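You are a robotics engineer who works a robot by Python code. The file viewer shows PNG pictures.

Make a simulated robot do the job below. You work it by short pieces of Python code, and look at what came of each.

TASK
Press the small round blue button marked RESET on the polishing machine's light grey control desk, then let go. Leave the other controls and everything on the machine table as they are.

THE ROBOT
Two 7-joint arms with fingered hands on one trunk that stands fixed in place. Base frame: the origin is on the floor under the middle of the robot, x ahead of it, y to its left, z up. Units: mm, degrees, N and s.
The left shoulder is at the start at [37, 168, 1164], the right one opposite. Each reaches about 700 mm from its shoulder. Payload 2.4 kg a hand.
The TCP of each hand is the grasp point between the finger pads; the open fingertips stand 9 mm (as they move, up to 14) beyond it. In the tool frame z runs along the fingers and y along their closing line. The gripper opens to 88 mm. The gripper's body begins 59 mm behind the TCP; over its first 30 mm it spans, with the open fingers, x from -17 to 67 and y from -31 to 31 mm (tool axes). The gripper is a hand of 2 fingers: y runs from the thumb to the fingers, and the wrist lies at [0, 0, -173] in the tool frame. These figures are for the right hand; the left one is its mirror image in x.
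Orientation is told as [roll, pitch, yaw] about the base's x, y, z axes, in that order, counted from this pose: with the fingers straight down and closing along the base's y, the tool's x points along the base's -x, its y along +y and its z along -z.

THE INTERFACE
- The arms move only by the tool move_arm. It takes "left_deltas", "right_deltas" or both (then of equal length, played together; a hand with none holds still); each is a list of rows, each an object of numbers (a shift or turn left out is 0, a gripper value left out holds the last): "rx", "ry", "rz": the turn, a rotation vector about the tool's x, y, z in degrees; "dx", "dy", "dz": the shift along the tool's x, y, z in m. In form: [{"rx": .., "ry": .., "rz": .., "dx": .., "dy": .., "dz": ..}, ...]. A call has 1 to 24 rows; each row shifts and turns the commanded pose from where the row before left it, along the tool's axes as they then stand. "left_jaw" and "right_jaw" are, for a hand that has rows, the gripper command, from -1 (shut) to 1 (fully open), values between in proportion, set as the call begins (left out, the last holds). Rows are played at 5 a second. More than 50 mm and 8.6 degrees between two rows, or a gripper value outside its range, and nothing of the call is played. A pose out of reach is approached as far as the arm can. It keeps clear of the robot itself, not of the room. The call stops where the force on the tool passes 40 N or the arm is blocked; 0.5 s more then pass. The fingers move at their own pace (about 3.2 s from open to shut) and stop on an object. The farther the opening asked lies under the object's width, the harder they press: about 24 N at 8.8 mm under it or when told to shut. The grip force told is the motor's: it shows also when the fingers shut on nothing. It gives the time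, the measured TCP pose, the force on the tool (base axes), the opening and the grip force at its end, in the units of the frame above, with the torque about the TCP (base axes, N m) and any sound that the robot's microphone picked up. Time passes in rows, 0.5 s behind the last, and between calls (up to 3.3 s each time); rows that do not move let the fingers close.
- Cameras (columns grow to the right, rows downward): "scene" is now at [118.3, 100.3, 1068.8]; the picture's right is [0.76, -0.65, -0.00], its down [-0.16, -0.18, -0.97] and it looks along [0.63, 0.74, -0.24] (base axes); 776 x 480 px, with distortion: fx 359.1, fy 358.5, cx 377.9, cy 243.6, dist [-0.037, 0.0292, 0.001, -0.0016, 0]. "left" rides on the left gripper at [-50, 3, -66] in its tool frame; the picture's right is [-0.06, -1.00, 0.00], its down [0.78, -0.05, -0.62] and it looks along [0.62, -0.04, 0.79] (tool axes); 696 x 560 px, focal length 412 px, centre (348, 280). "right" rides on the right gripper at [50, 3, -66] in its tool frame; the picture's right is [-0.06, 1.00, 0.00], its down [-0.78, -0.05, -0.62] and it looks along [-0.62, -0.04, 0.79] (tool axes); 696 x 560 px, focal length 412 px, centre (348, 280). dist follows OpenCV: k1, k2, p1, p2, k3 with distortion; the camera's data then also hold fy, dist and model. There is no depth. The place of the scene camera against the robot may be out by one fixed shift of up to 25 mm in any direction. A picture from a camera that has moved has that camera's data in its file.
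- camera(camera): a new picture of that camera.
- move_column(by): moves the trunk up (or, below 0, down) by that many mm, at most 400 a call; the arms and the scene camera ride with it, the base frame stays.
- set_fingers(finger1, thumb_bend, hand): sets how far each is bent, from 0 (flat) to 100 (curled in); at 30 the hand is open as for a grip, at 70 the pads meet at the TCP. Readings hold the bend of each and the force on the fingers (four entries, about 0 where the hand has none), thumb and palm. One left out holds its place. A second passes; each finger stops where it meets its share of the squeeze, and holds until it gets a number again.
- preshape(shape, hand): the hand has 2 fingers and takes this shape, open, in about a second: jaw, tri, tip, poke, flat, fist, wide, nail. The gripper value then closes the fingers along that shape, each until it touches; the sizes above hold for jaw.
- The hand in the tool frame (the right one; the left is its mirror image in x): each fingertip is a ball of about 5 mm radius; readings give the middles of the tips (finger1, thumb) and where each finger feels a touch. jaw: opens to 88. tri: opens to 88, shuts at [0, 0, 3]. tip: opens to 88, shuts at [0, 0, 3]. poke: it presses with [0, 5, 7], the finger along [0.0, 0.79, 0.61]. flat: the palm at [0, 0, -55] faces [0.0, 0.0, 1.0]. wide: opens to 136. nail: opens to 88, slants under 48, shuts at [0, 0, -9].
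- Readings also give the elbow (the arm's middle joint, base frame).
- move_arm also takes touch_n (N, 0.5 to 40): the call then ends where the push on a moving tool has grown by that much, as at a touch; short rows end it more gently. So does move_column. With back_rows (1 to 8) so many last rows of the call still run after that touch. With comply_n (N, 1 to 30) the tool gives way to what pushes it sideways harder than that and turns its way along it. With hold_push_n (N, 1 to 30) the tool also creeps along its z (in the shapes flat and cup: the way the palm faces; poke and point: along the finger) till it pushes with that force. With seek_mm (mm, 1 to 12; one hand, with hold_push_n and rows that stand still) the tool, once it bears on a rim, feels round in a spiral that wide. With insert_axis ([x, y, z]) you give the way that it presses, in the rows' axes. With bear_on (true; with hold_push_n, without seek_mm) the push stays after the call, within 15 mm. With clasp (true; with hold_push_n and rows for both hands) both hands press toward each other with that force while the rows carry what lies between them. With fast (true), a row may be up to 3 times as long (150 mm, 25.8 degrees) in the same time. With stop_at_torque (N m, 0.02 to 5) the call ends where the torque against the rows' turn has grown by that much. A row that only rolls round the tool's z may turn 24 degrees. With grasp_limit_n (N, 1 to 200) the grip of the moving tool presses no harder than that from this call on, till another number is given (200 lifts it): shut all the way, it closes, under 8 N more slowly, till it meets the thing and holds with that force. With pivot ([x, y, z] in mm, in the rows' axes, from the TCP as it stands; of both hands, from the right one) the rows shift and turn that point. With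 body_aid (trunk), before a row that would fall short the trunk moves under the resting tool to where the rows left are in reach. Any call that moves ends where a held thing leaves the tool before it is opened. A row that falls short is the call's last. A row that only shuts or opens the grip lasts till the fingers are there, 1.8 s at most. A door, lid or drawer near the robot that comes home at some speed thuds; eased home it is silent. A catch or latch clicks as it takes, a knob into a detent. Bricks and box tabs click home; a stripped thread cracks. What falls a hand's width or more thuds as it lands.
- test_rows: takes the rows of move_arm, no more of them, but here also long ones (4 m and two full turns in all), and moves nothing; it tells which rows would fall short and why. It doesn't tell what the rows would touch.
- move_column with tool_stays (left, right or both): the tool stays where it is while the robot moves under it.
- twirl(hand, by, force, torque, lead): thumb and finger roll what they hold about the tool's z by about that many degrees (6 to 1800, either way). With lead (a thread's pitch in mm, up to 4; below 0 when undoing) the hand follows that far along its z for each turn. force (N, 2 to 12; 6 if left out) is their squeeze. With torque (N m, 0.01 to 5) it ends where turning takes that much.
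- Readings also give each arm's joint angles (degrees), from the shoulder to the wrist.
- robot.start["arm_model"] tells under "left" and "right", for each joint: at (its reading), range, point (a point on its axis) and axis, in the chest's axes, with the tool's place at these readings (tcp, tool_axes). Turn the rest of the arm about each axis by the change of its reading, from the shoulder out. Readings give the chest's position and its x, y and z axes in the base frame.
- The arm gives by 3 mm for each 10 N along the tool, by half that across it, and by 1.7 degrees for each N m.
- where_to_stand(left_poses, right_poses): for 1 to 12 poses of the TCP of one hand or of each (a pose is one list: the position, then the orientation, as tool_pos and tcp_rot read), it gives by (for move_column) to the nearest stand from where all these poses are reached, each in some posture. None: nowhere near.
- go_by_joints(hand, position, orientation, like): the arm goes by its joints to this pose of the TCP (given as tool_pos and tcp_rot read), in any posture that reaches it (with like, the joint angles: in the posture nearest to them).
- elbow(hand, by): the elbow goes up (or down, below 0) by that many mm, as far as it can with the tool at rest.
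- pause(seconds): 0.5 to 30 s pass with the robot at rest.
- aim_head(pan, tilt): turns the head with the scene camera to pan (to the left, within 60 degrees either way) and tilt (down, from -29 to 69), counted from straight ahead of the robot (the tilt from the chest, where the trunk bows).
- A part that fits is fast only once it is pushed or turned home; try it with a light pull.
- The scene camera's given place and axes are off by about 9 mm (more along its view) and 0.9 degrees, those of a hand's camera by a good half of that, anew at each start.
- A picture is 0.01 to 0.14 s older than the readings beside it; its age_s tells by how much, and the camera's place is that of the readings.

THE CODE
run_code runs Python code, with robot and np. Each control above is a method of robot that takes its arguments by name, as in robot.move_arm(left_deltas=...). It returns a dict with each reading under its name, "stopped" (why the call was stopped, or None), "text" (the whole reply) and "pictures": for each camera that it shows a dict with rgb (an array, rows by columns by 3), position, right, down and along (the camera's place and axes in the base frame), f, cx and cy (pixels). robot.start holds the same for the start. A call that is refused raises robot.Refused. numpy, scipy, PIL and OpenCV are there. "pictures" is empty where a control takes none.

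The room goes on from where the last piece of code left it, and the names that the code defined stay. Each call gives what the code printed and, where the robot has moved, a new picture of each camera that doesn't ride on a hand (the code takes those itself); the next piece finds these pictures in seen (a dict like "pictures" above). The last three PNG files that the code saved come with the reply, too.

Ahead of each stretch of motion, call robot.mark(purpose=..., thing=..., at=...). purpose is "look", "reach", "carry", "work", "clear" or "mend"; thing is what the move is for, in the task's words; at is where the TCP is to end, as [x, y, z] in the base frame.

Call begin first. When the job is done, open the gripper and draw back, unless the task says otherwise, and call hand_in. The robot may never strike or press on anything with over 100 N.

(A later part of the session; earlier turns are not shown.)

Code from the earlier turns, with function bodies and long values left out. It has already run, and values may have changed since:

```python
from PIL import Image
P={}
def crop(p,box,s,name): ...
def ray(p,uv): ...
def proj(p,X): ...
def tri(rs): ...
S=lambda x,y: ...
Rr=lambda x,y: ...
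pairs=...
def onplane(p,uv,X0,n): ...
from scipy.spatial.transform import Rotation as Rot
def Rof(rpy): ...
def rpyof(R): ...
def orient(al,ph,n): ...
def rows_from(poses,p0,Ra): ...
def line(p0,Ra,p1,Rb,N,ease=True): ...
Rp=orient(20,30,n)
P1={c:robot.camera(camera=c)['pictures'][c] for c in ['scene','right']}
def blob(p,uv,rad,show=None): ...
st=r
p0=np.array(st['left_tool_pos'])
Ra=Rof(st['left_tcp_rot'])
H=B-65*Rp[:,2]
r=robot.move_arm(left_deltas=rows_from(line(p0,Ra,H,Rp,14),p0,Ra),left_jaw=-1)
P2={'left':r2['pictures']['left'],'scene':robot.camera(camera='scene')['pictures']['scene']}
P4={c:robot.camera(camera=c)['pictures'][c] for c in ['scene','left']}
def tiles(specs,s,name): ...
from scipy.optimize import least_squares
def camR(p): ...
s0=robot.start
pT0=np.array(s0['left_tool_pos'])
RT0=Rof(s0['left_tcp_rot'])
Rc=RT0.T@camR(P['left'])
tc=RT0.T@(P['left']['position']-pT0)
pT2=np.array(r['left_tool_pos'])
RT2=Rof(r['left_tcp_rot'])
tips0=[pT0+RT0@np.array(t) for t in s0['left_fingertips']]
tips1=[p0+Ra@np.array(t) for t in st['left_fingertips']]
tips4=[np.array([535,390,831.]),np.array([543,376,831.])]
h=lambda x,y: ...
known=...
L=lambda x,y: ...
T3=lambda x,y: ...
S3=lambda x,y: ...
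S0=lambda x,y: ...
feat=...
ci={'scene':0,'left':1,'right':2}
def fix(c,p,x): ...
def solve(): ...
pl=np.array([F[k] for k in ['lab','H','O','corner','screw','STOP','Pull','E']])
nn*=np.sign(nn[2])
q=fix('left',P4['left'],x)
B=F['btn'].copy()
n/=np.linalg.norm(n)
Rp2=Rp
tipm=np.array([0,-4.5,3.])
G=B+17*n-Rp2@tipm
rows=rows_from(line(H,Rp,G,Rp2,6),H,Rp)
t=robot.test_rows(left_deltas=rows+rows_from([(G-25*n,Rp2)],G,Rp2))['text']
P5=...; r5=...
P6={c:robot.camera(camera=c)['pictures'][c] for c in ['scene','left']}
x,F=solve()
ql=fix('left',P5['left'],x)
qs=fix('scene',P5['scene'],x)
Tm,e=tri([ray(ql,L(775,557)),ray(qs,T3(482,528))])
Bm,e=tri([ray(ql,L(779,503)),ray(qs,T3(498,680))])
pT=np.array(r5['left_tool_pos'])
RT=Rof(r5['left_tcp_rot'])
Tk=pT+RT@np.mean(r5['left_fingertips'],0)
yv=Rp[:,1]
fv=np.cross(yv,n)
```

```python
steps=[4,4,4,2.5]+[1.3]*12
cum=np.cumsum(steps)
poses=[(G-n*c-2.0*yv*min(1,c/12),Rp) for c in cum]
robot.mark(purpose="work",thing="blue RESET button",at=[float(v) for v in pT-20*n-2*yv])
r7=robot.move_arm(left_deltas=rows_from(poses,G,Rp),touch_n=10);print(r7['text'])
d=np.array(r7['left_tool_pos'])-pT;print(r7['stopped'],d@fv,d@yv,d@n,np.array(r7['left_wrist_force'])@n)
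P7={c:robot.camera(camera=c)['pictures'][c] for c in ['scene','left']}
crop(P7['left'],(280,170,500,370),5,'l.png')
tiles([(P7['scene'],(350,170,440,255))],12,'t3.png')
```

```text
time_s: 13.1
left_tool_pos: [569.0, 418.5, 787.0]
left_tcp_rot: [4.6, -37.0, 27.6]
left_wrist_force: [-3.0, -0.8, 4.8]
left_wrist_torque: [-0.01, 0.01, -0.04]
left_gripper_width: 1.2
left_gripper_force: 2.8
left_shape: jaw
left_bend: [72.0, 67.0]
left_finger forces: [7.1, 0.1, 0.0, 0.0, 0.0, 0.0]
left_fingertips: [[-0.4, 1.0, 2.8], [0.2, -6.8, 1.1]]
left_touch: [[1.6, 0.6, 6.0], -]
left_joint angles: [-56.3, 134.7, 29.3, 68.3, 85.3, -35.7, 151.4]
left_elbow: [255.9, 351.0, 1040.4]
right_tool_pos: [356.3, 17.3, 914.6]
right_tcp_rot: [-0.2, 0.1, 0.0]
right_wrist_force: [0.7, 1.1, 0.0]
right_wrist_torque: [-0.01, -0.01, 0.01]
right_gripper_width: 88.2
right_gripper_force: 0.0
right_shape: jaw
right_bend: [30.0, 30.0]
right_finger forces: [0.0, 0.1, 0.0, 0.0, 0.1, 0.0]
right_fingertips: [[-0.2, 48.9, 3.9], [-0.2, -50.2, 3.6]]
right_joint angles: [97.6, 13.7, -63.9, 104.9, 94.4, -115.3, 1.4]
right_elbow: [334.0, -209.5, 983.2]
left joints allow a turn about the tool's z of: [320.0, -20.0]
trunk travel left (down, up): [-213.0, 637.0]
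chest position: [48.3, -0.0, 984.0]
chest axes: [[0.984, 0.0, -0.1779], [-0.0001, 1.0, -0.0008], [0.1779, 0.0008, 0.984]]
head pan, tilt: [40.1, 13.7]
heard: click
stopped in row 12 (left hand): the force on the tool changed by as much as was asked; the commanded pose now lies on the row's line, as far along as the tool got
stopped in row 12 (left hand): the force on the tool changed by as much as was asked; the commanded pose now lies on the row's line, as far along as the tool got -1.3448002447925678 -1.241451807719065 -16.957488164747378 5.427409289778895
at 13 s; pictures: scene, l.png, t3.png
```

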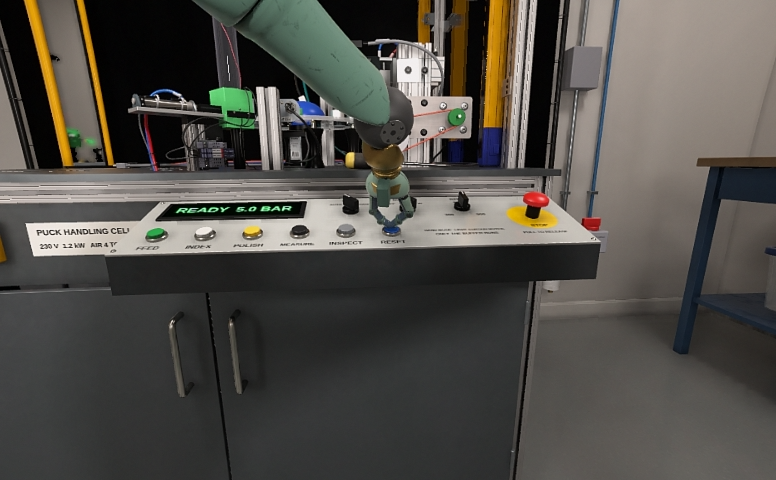

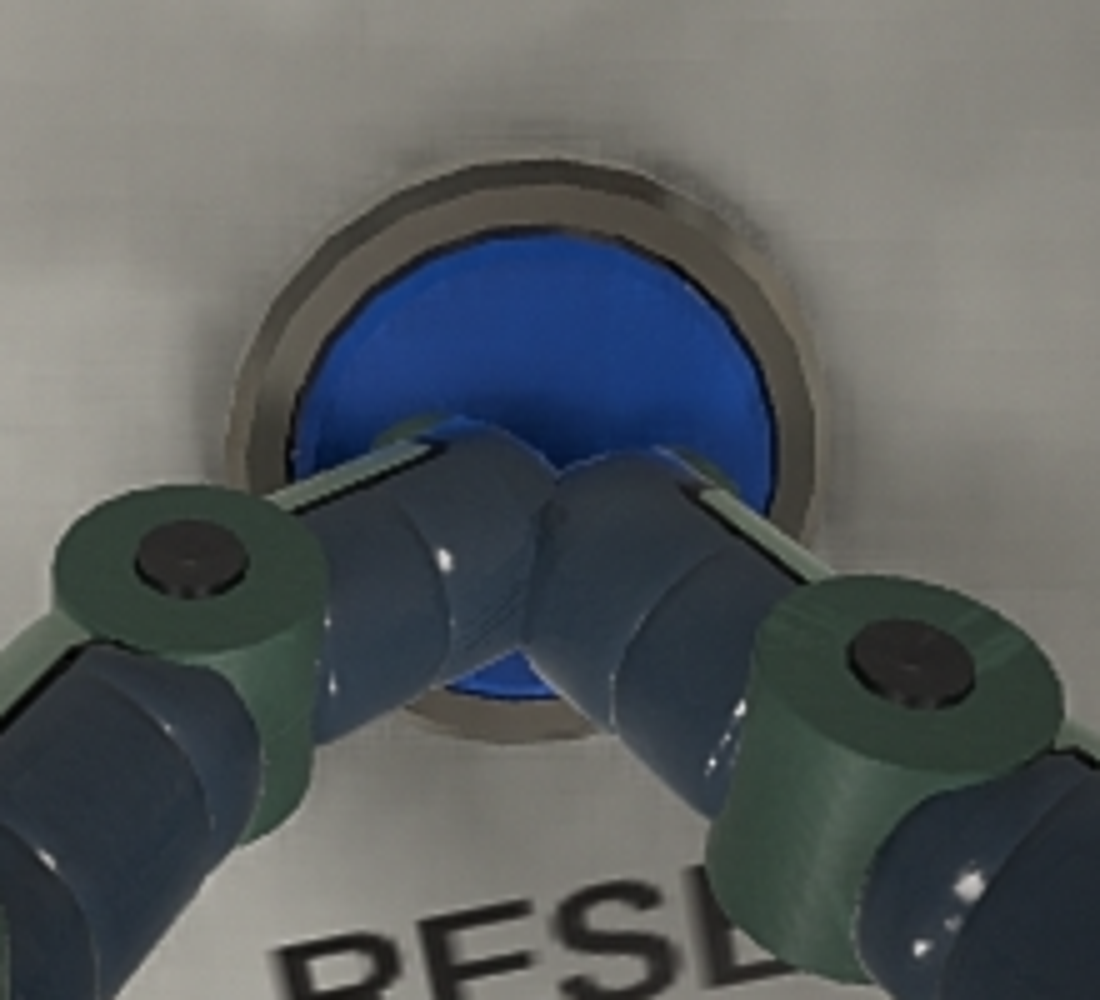

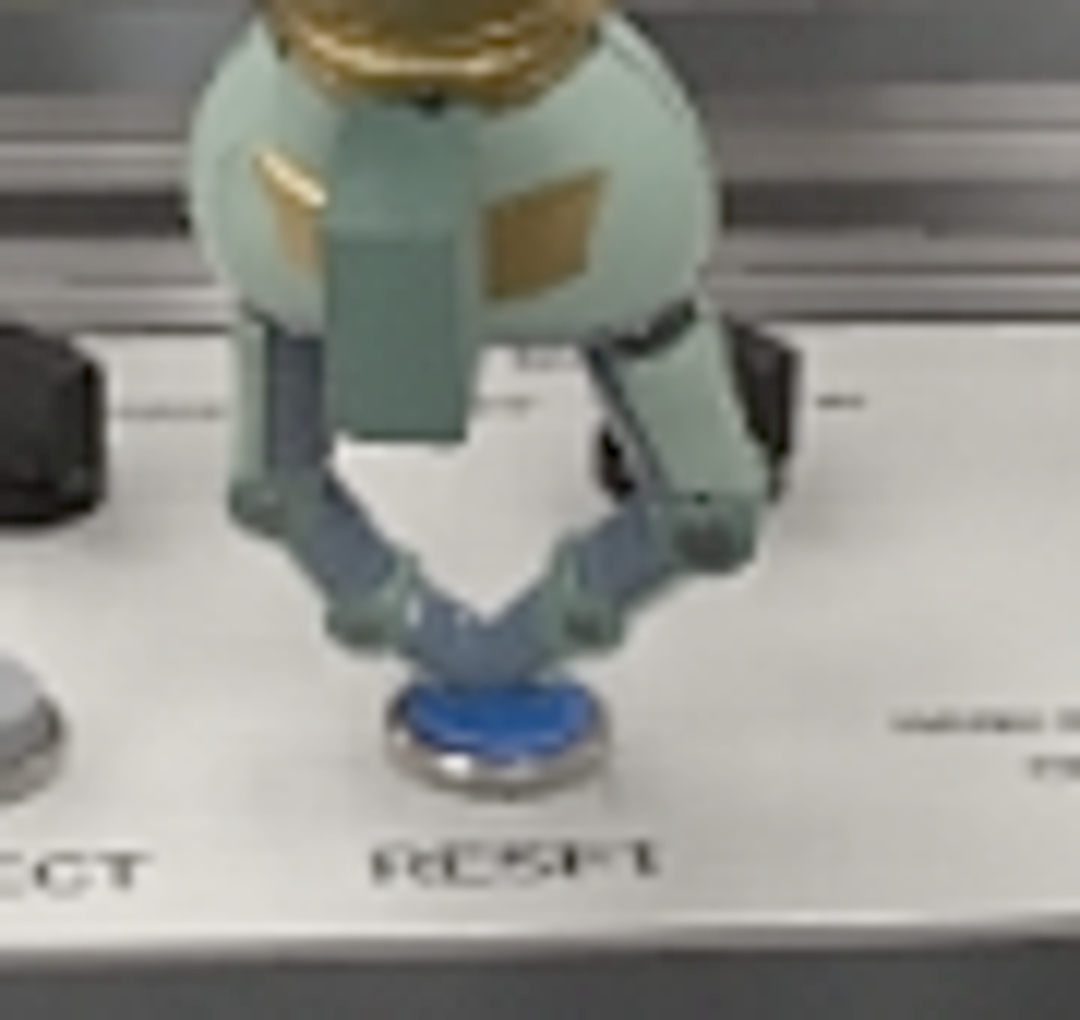

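```python
pc=np.array(r7['left_tool_pos'])
E=pc+np.array([-115,-70,115.]);C=pc+70*n
ts=[.07,.18,.32,.47,.62,.76,.88,.96,1]
poses=[((1-t)**2*pc+2*t*(1-t)*C+t*t*E,Rp) for t in ts]
rows=rows_from(poses,pc,Rp)
t=robot.test_rows(left_deltas=rows)['text'];print(t)
if t.startswith('every'):
    robot.mark(purpose="clear",thing="blue RESET button",at=[float(v) for v in E])
    r8=robot.move_arm(left_deltas=rows,left_jaw=1);print(r8['text'])
```

```text
every row is in reach
left fingertips at the last pose, as now bent (base frame): [[455.0, 352.0, 897.0], [458.0, 345.0, 898.0]]
time_s: 15.5
left_tool_pos: [452.8, 350.7, 902.1]
left_tcp_rot: [4.6, -37.0, 27.6]
left_wrist_force: [0.1, -0.1, 0.5]
left_wrist_torque: [-0.03, 0.0, -0.01]
left_gripper_width: 88.1
left_gripper_force: 0.0
left_shape: jaw
left_bend: [29.0, 29.0]
left_finger forces: [0.0, 0.0, 0.1, 0.1, 0.1, 0.1]
left_fingertips: [[-0.6, 50.7, 3.7], [-0.1, -49.8, 3.2]]
left_joint angles: [-13.3, 120.9, 19.1, 114.3, 74.4, -62.3, 166.7]
left_elbow: [143.1, 394.5, 1105.9]
right_tool_pos: [356.4, 17.5, 914.6]
right_tcp_rot: [-0.2, 0.1, 0.0]
right_wrist_force: [-0.2, -0.3, -0.2]
right_wrist_torque: [0.0, -0.01, -0.02]
right_gripper_width: 88.2
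right_gripper_force: 0.0
right_shape: jaw
right_bend: [30.0, 30.0]
right_finger forces: [0.1, 0.0, 0.0, 0.0, 0.1, 0.1]
right_fingertips: [[-0.2, 48.9, 3.9], [-0.2, -50.2, 3.6]]
right_joint angles: [97.6, 13.8, -63.9, 104.9, 94.4, -115.3, 1.5]
right_elbow: [334.0, -209.5, 983.2]
left joints allow a turn about the tool's z of: [340.0, -10.0]
trunk travel left (down, up): [-213.0, 637.0]
chest position: [48.6, 0.5, 984.0]
chest axes: [[0.984, -0.0002, -0.1782], [0.0, 1.0, -0.0013], [0.1782, 0.0013, 0.984]]
head pan, tilt: [40.1, 13.7]
at 16 s; pictures: scene
```

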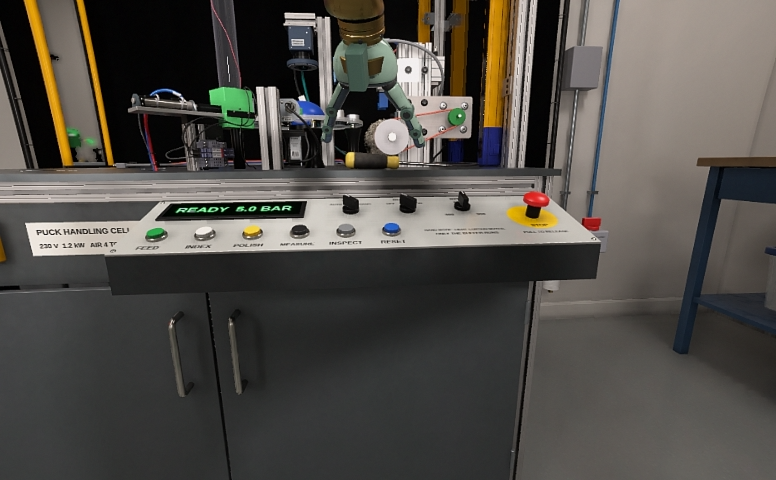

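```python
a=P1['scene']['rgb'][80:260,110:620];b=seen['scene']['rgb'][80:260,110:620]
Image.fromarray(np.vstack([a,b])).resize((1530,1080),Image.LANCZOS).save('cmp.png')
```

```text
at 16 s; pictures: cmp.png
```

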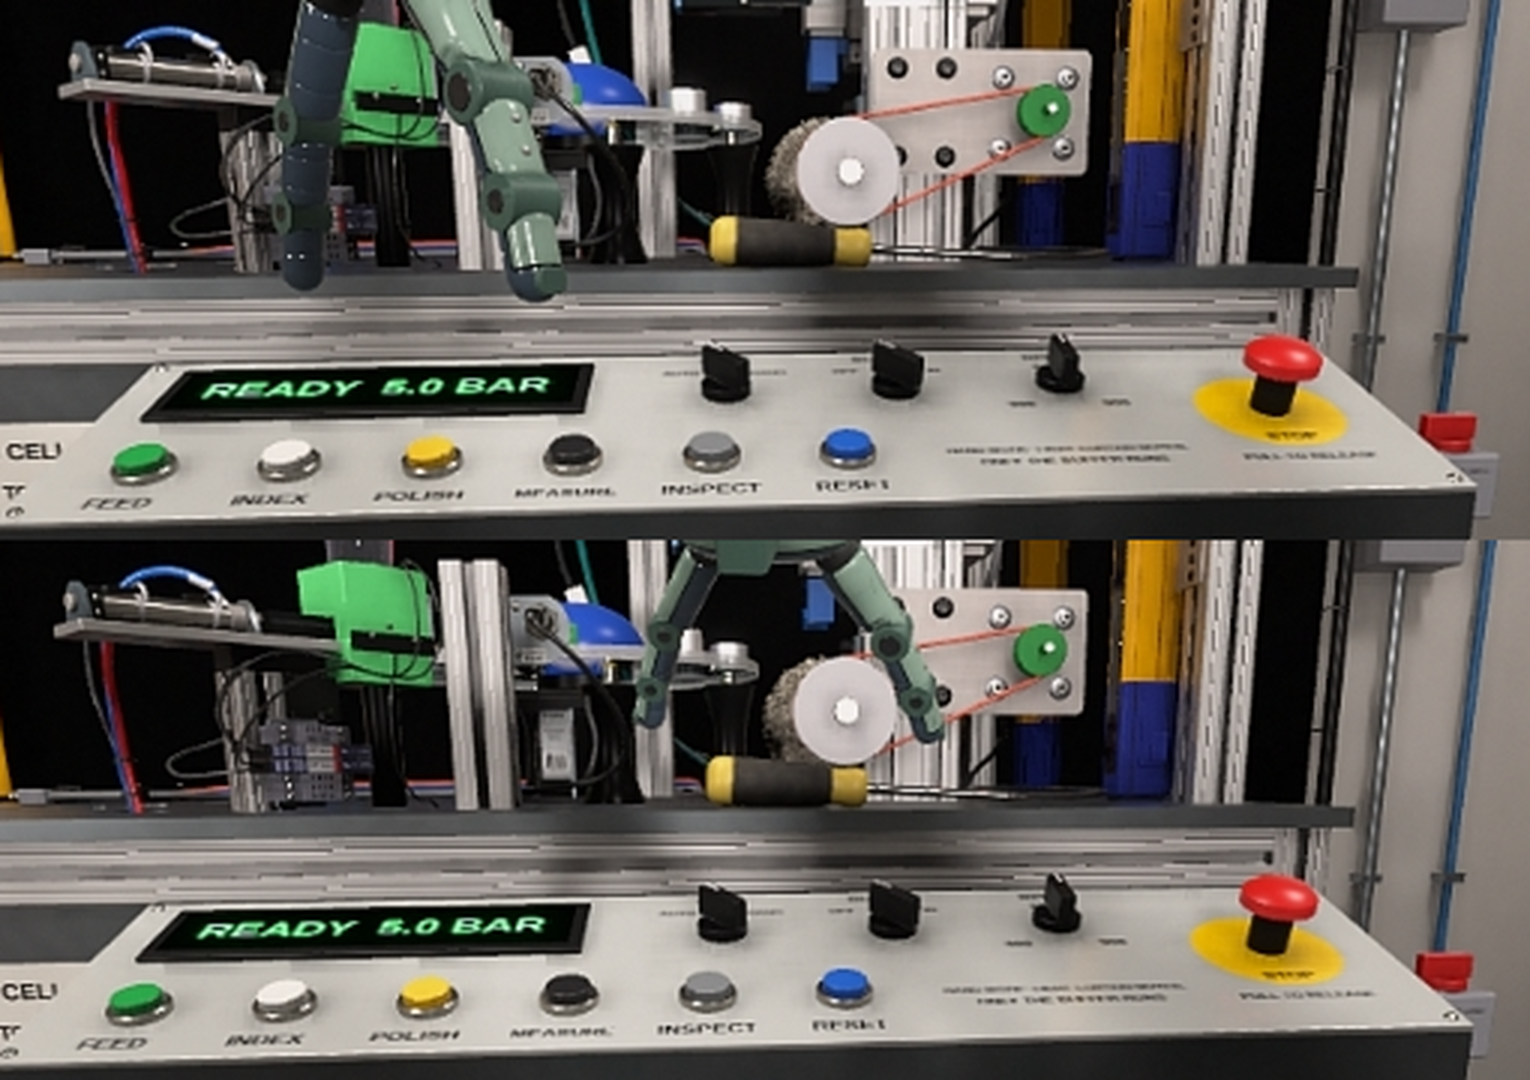

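Request:
hand_in()

```text
Handed in.
```

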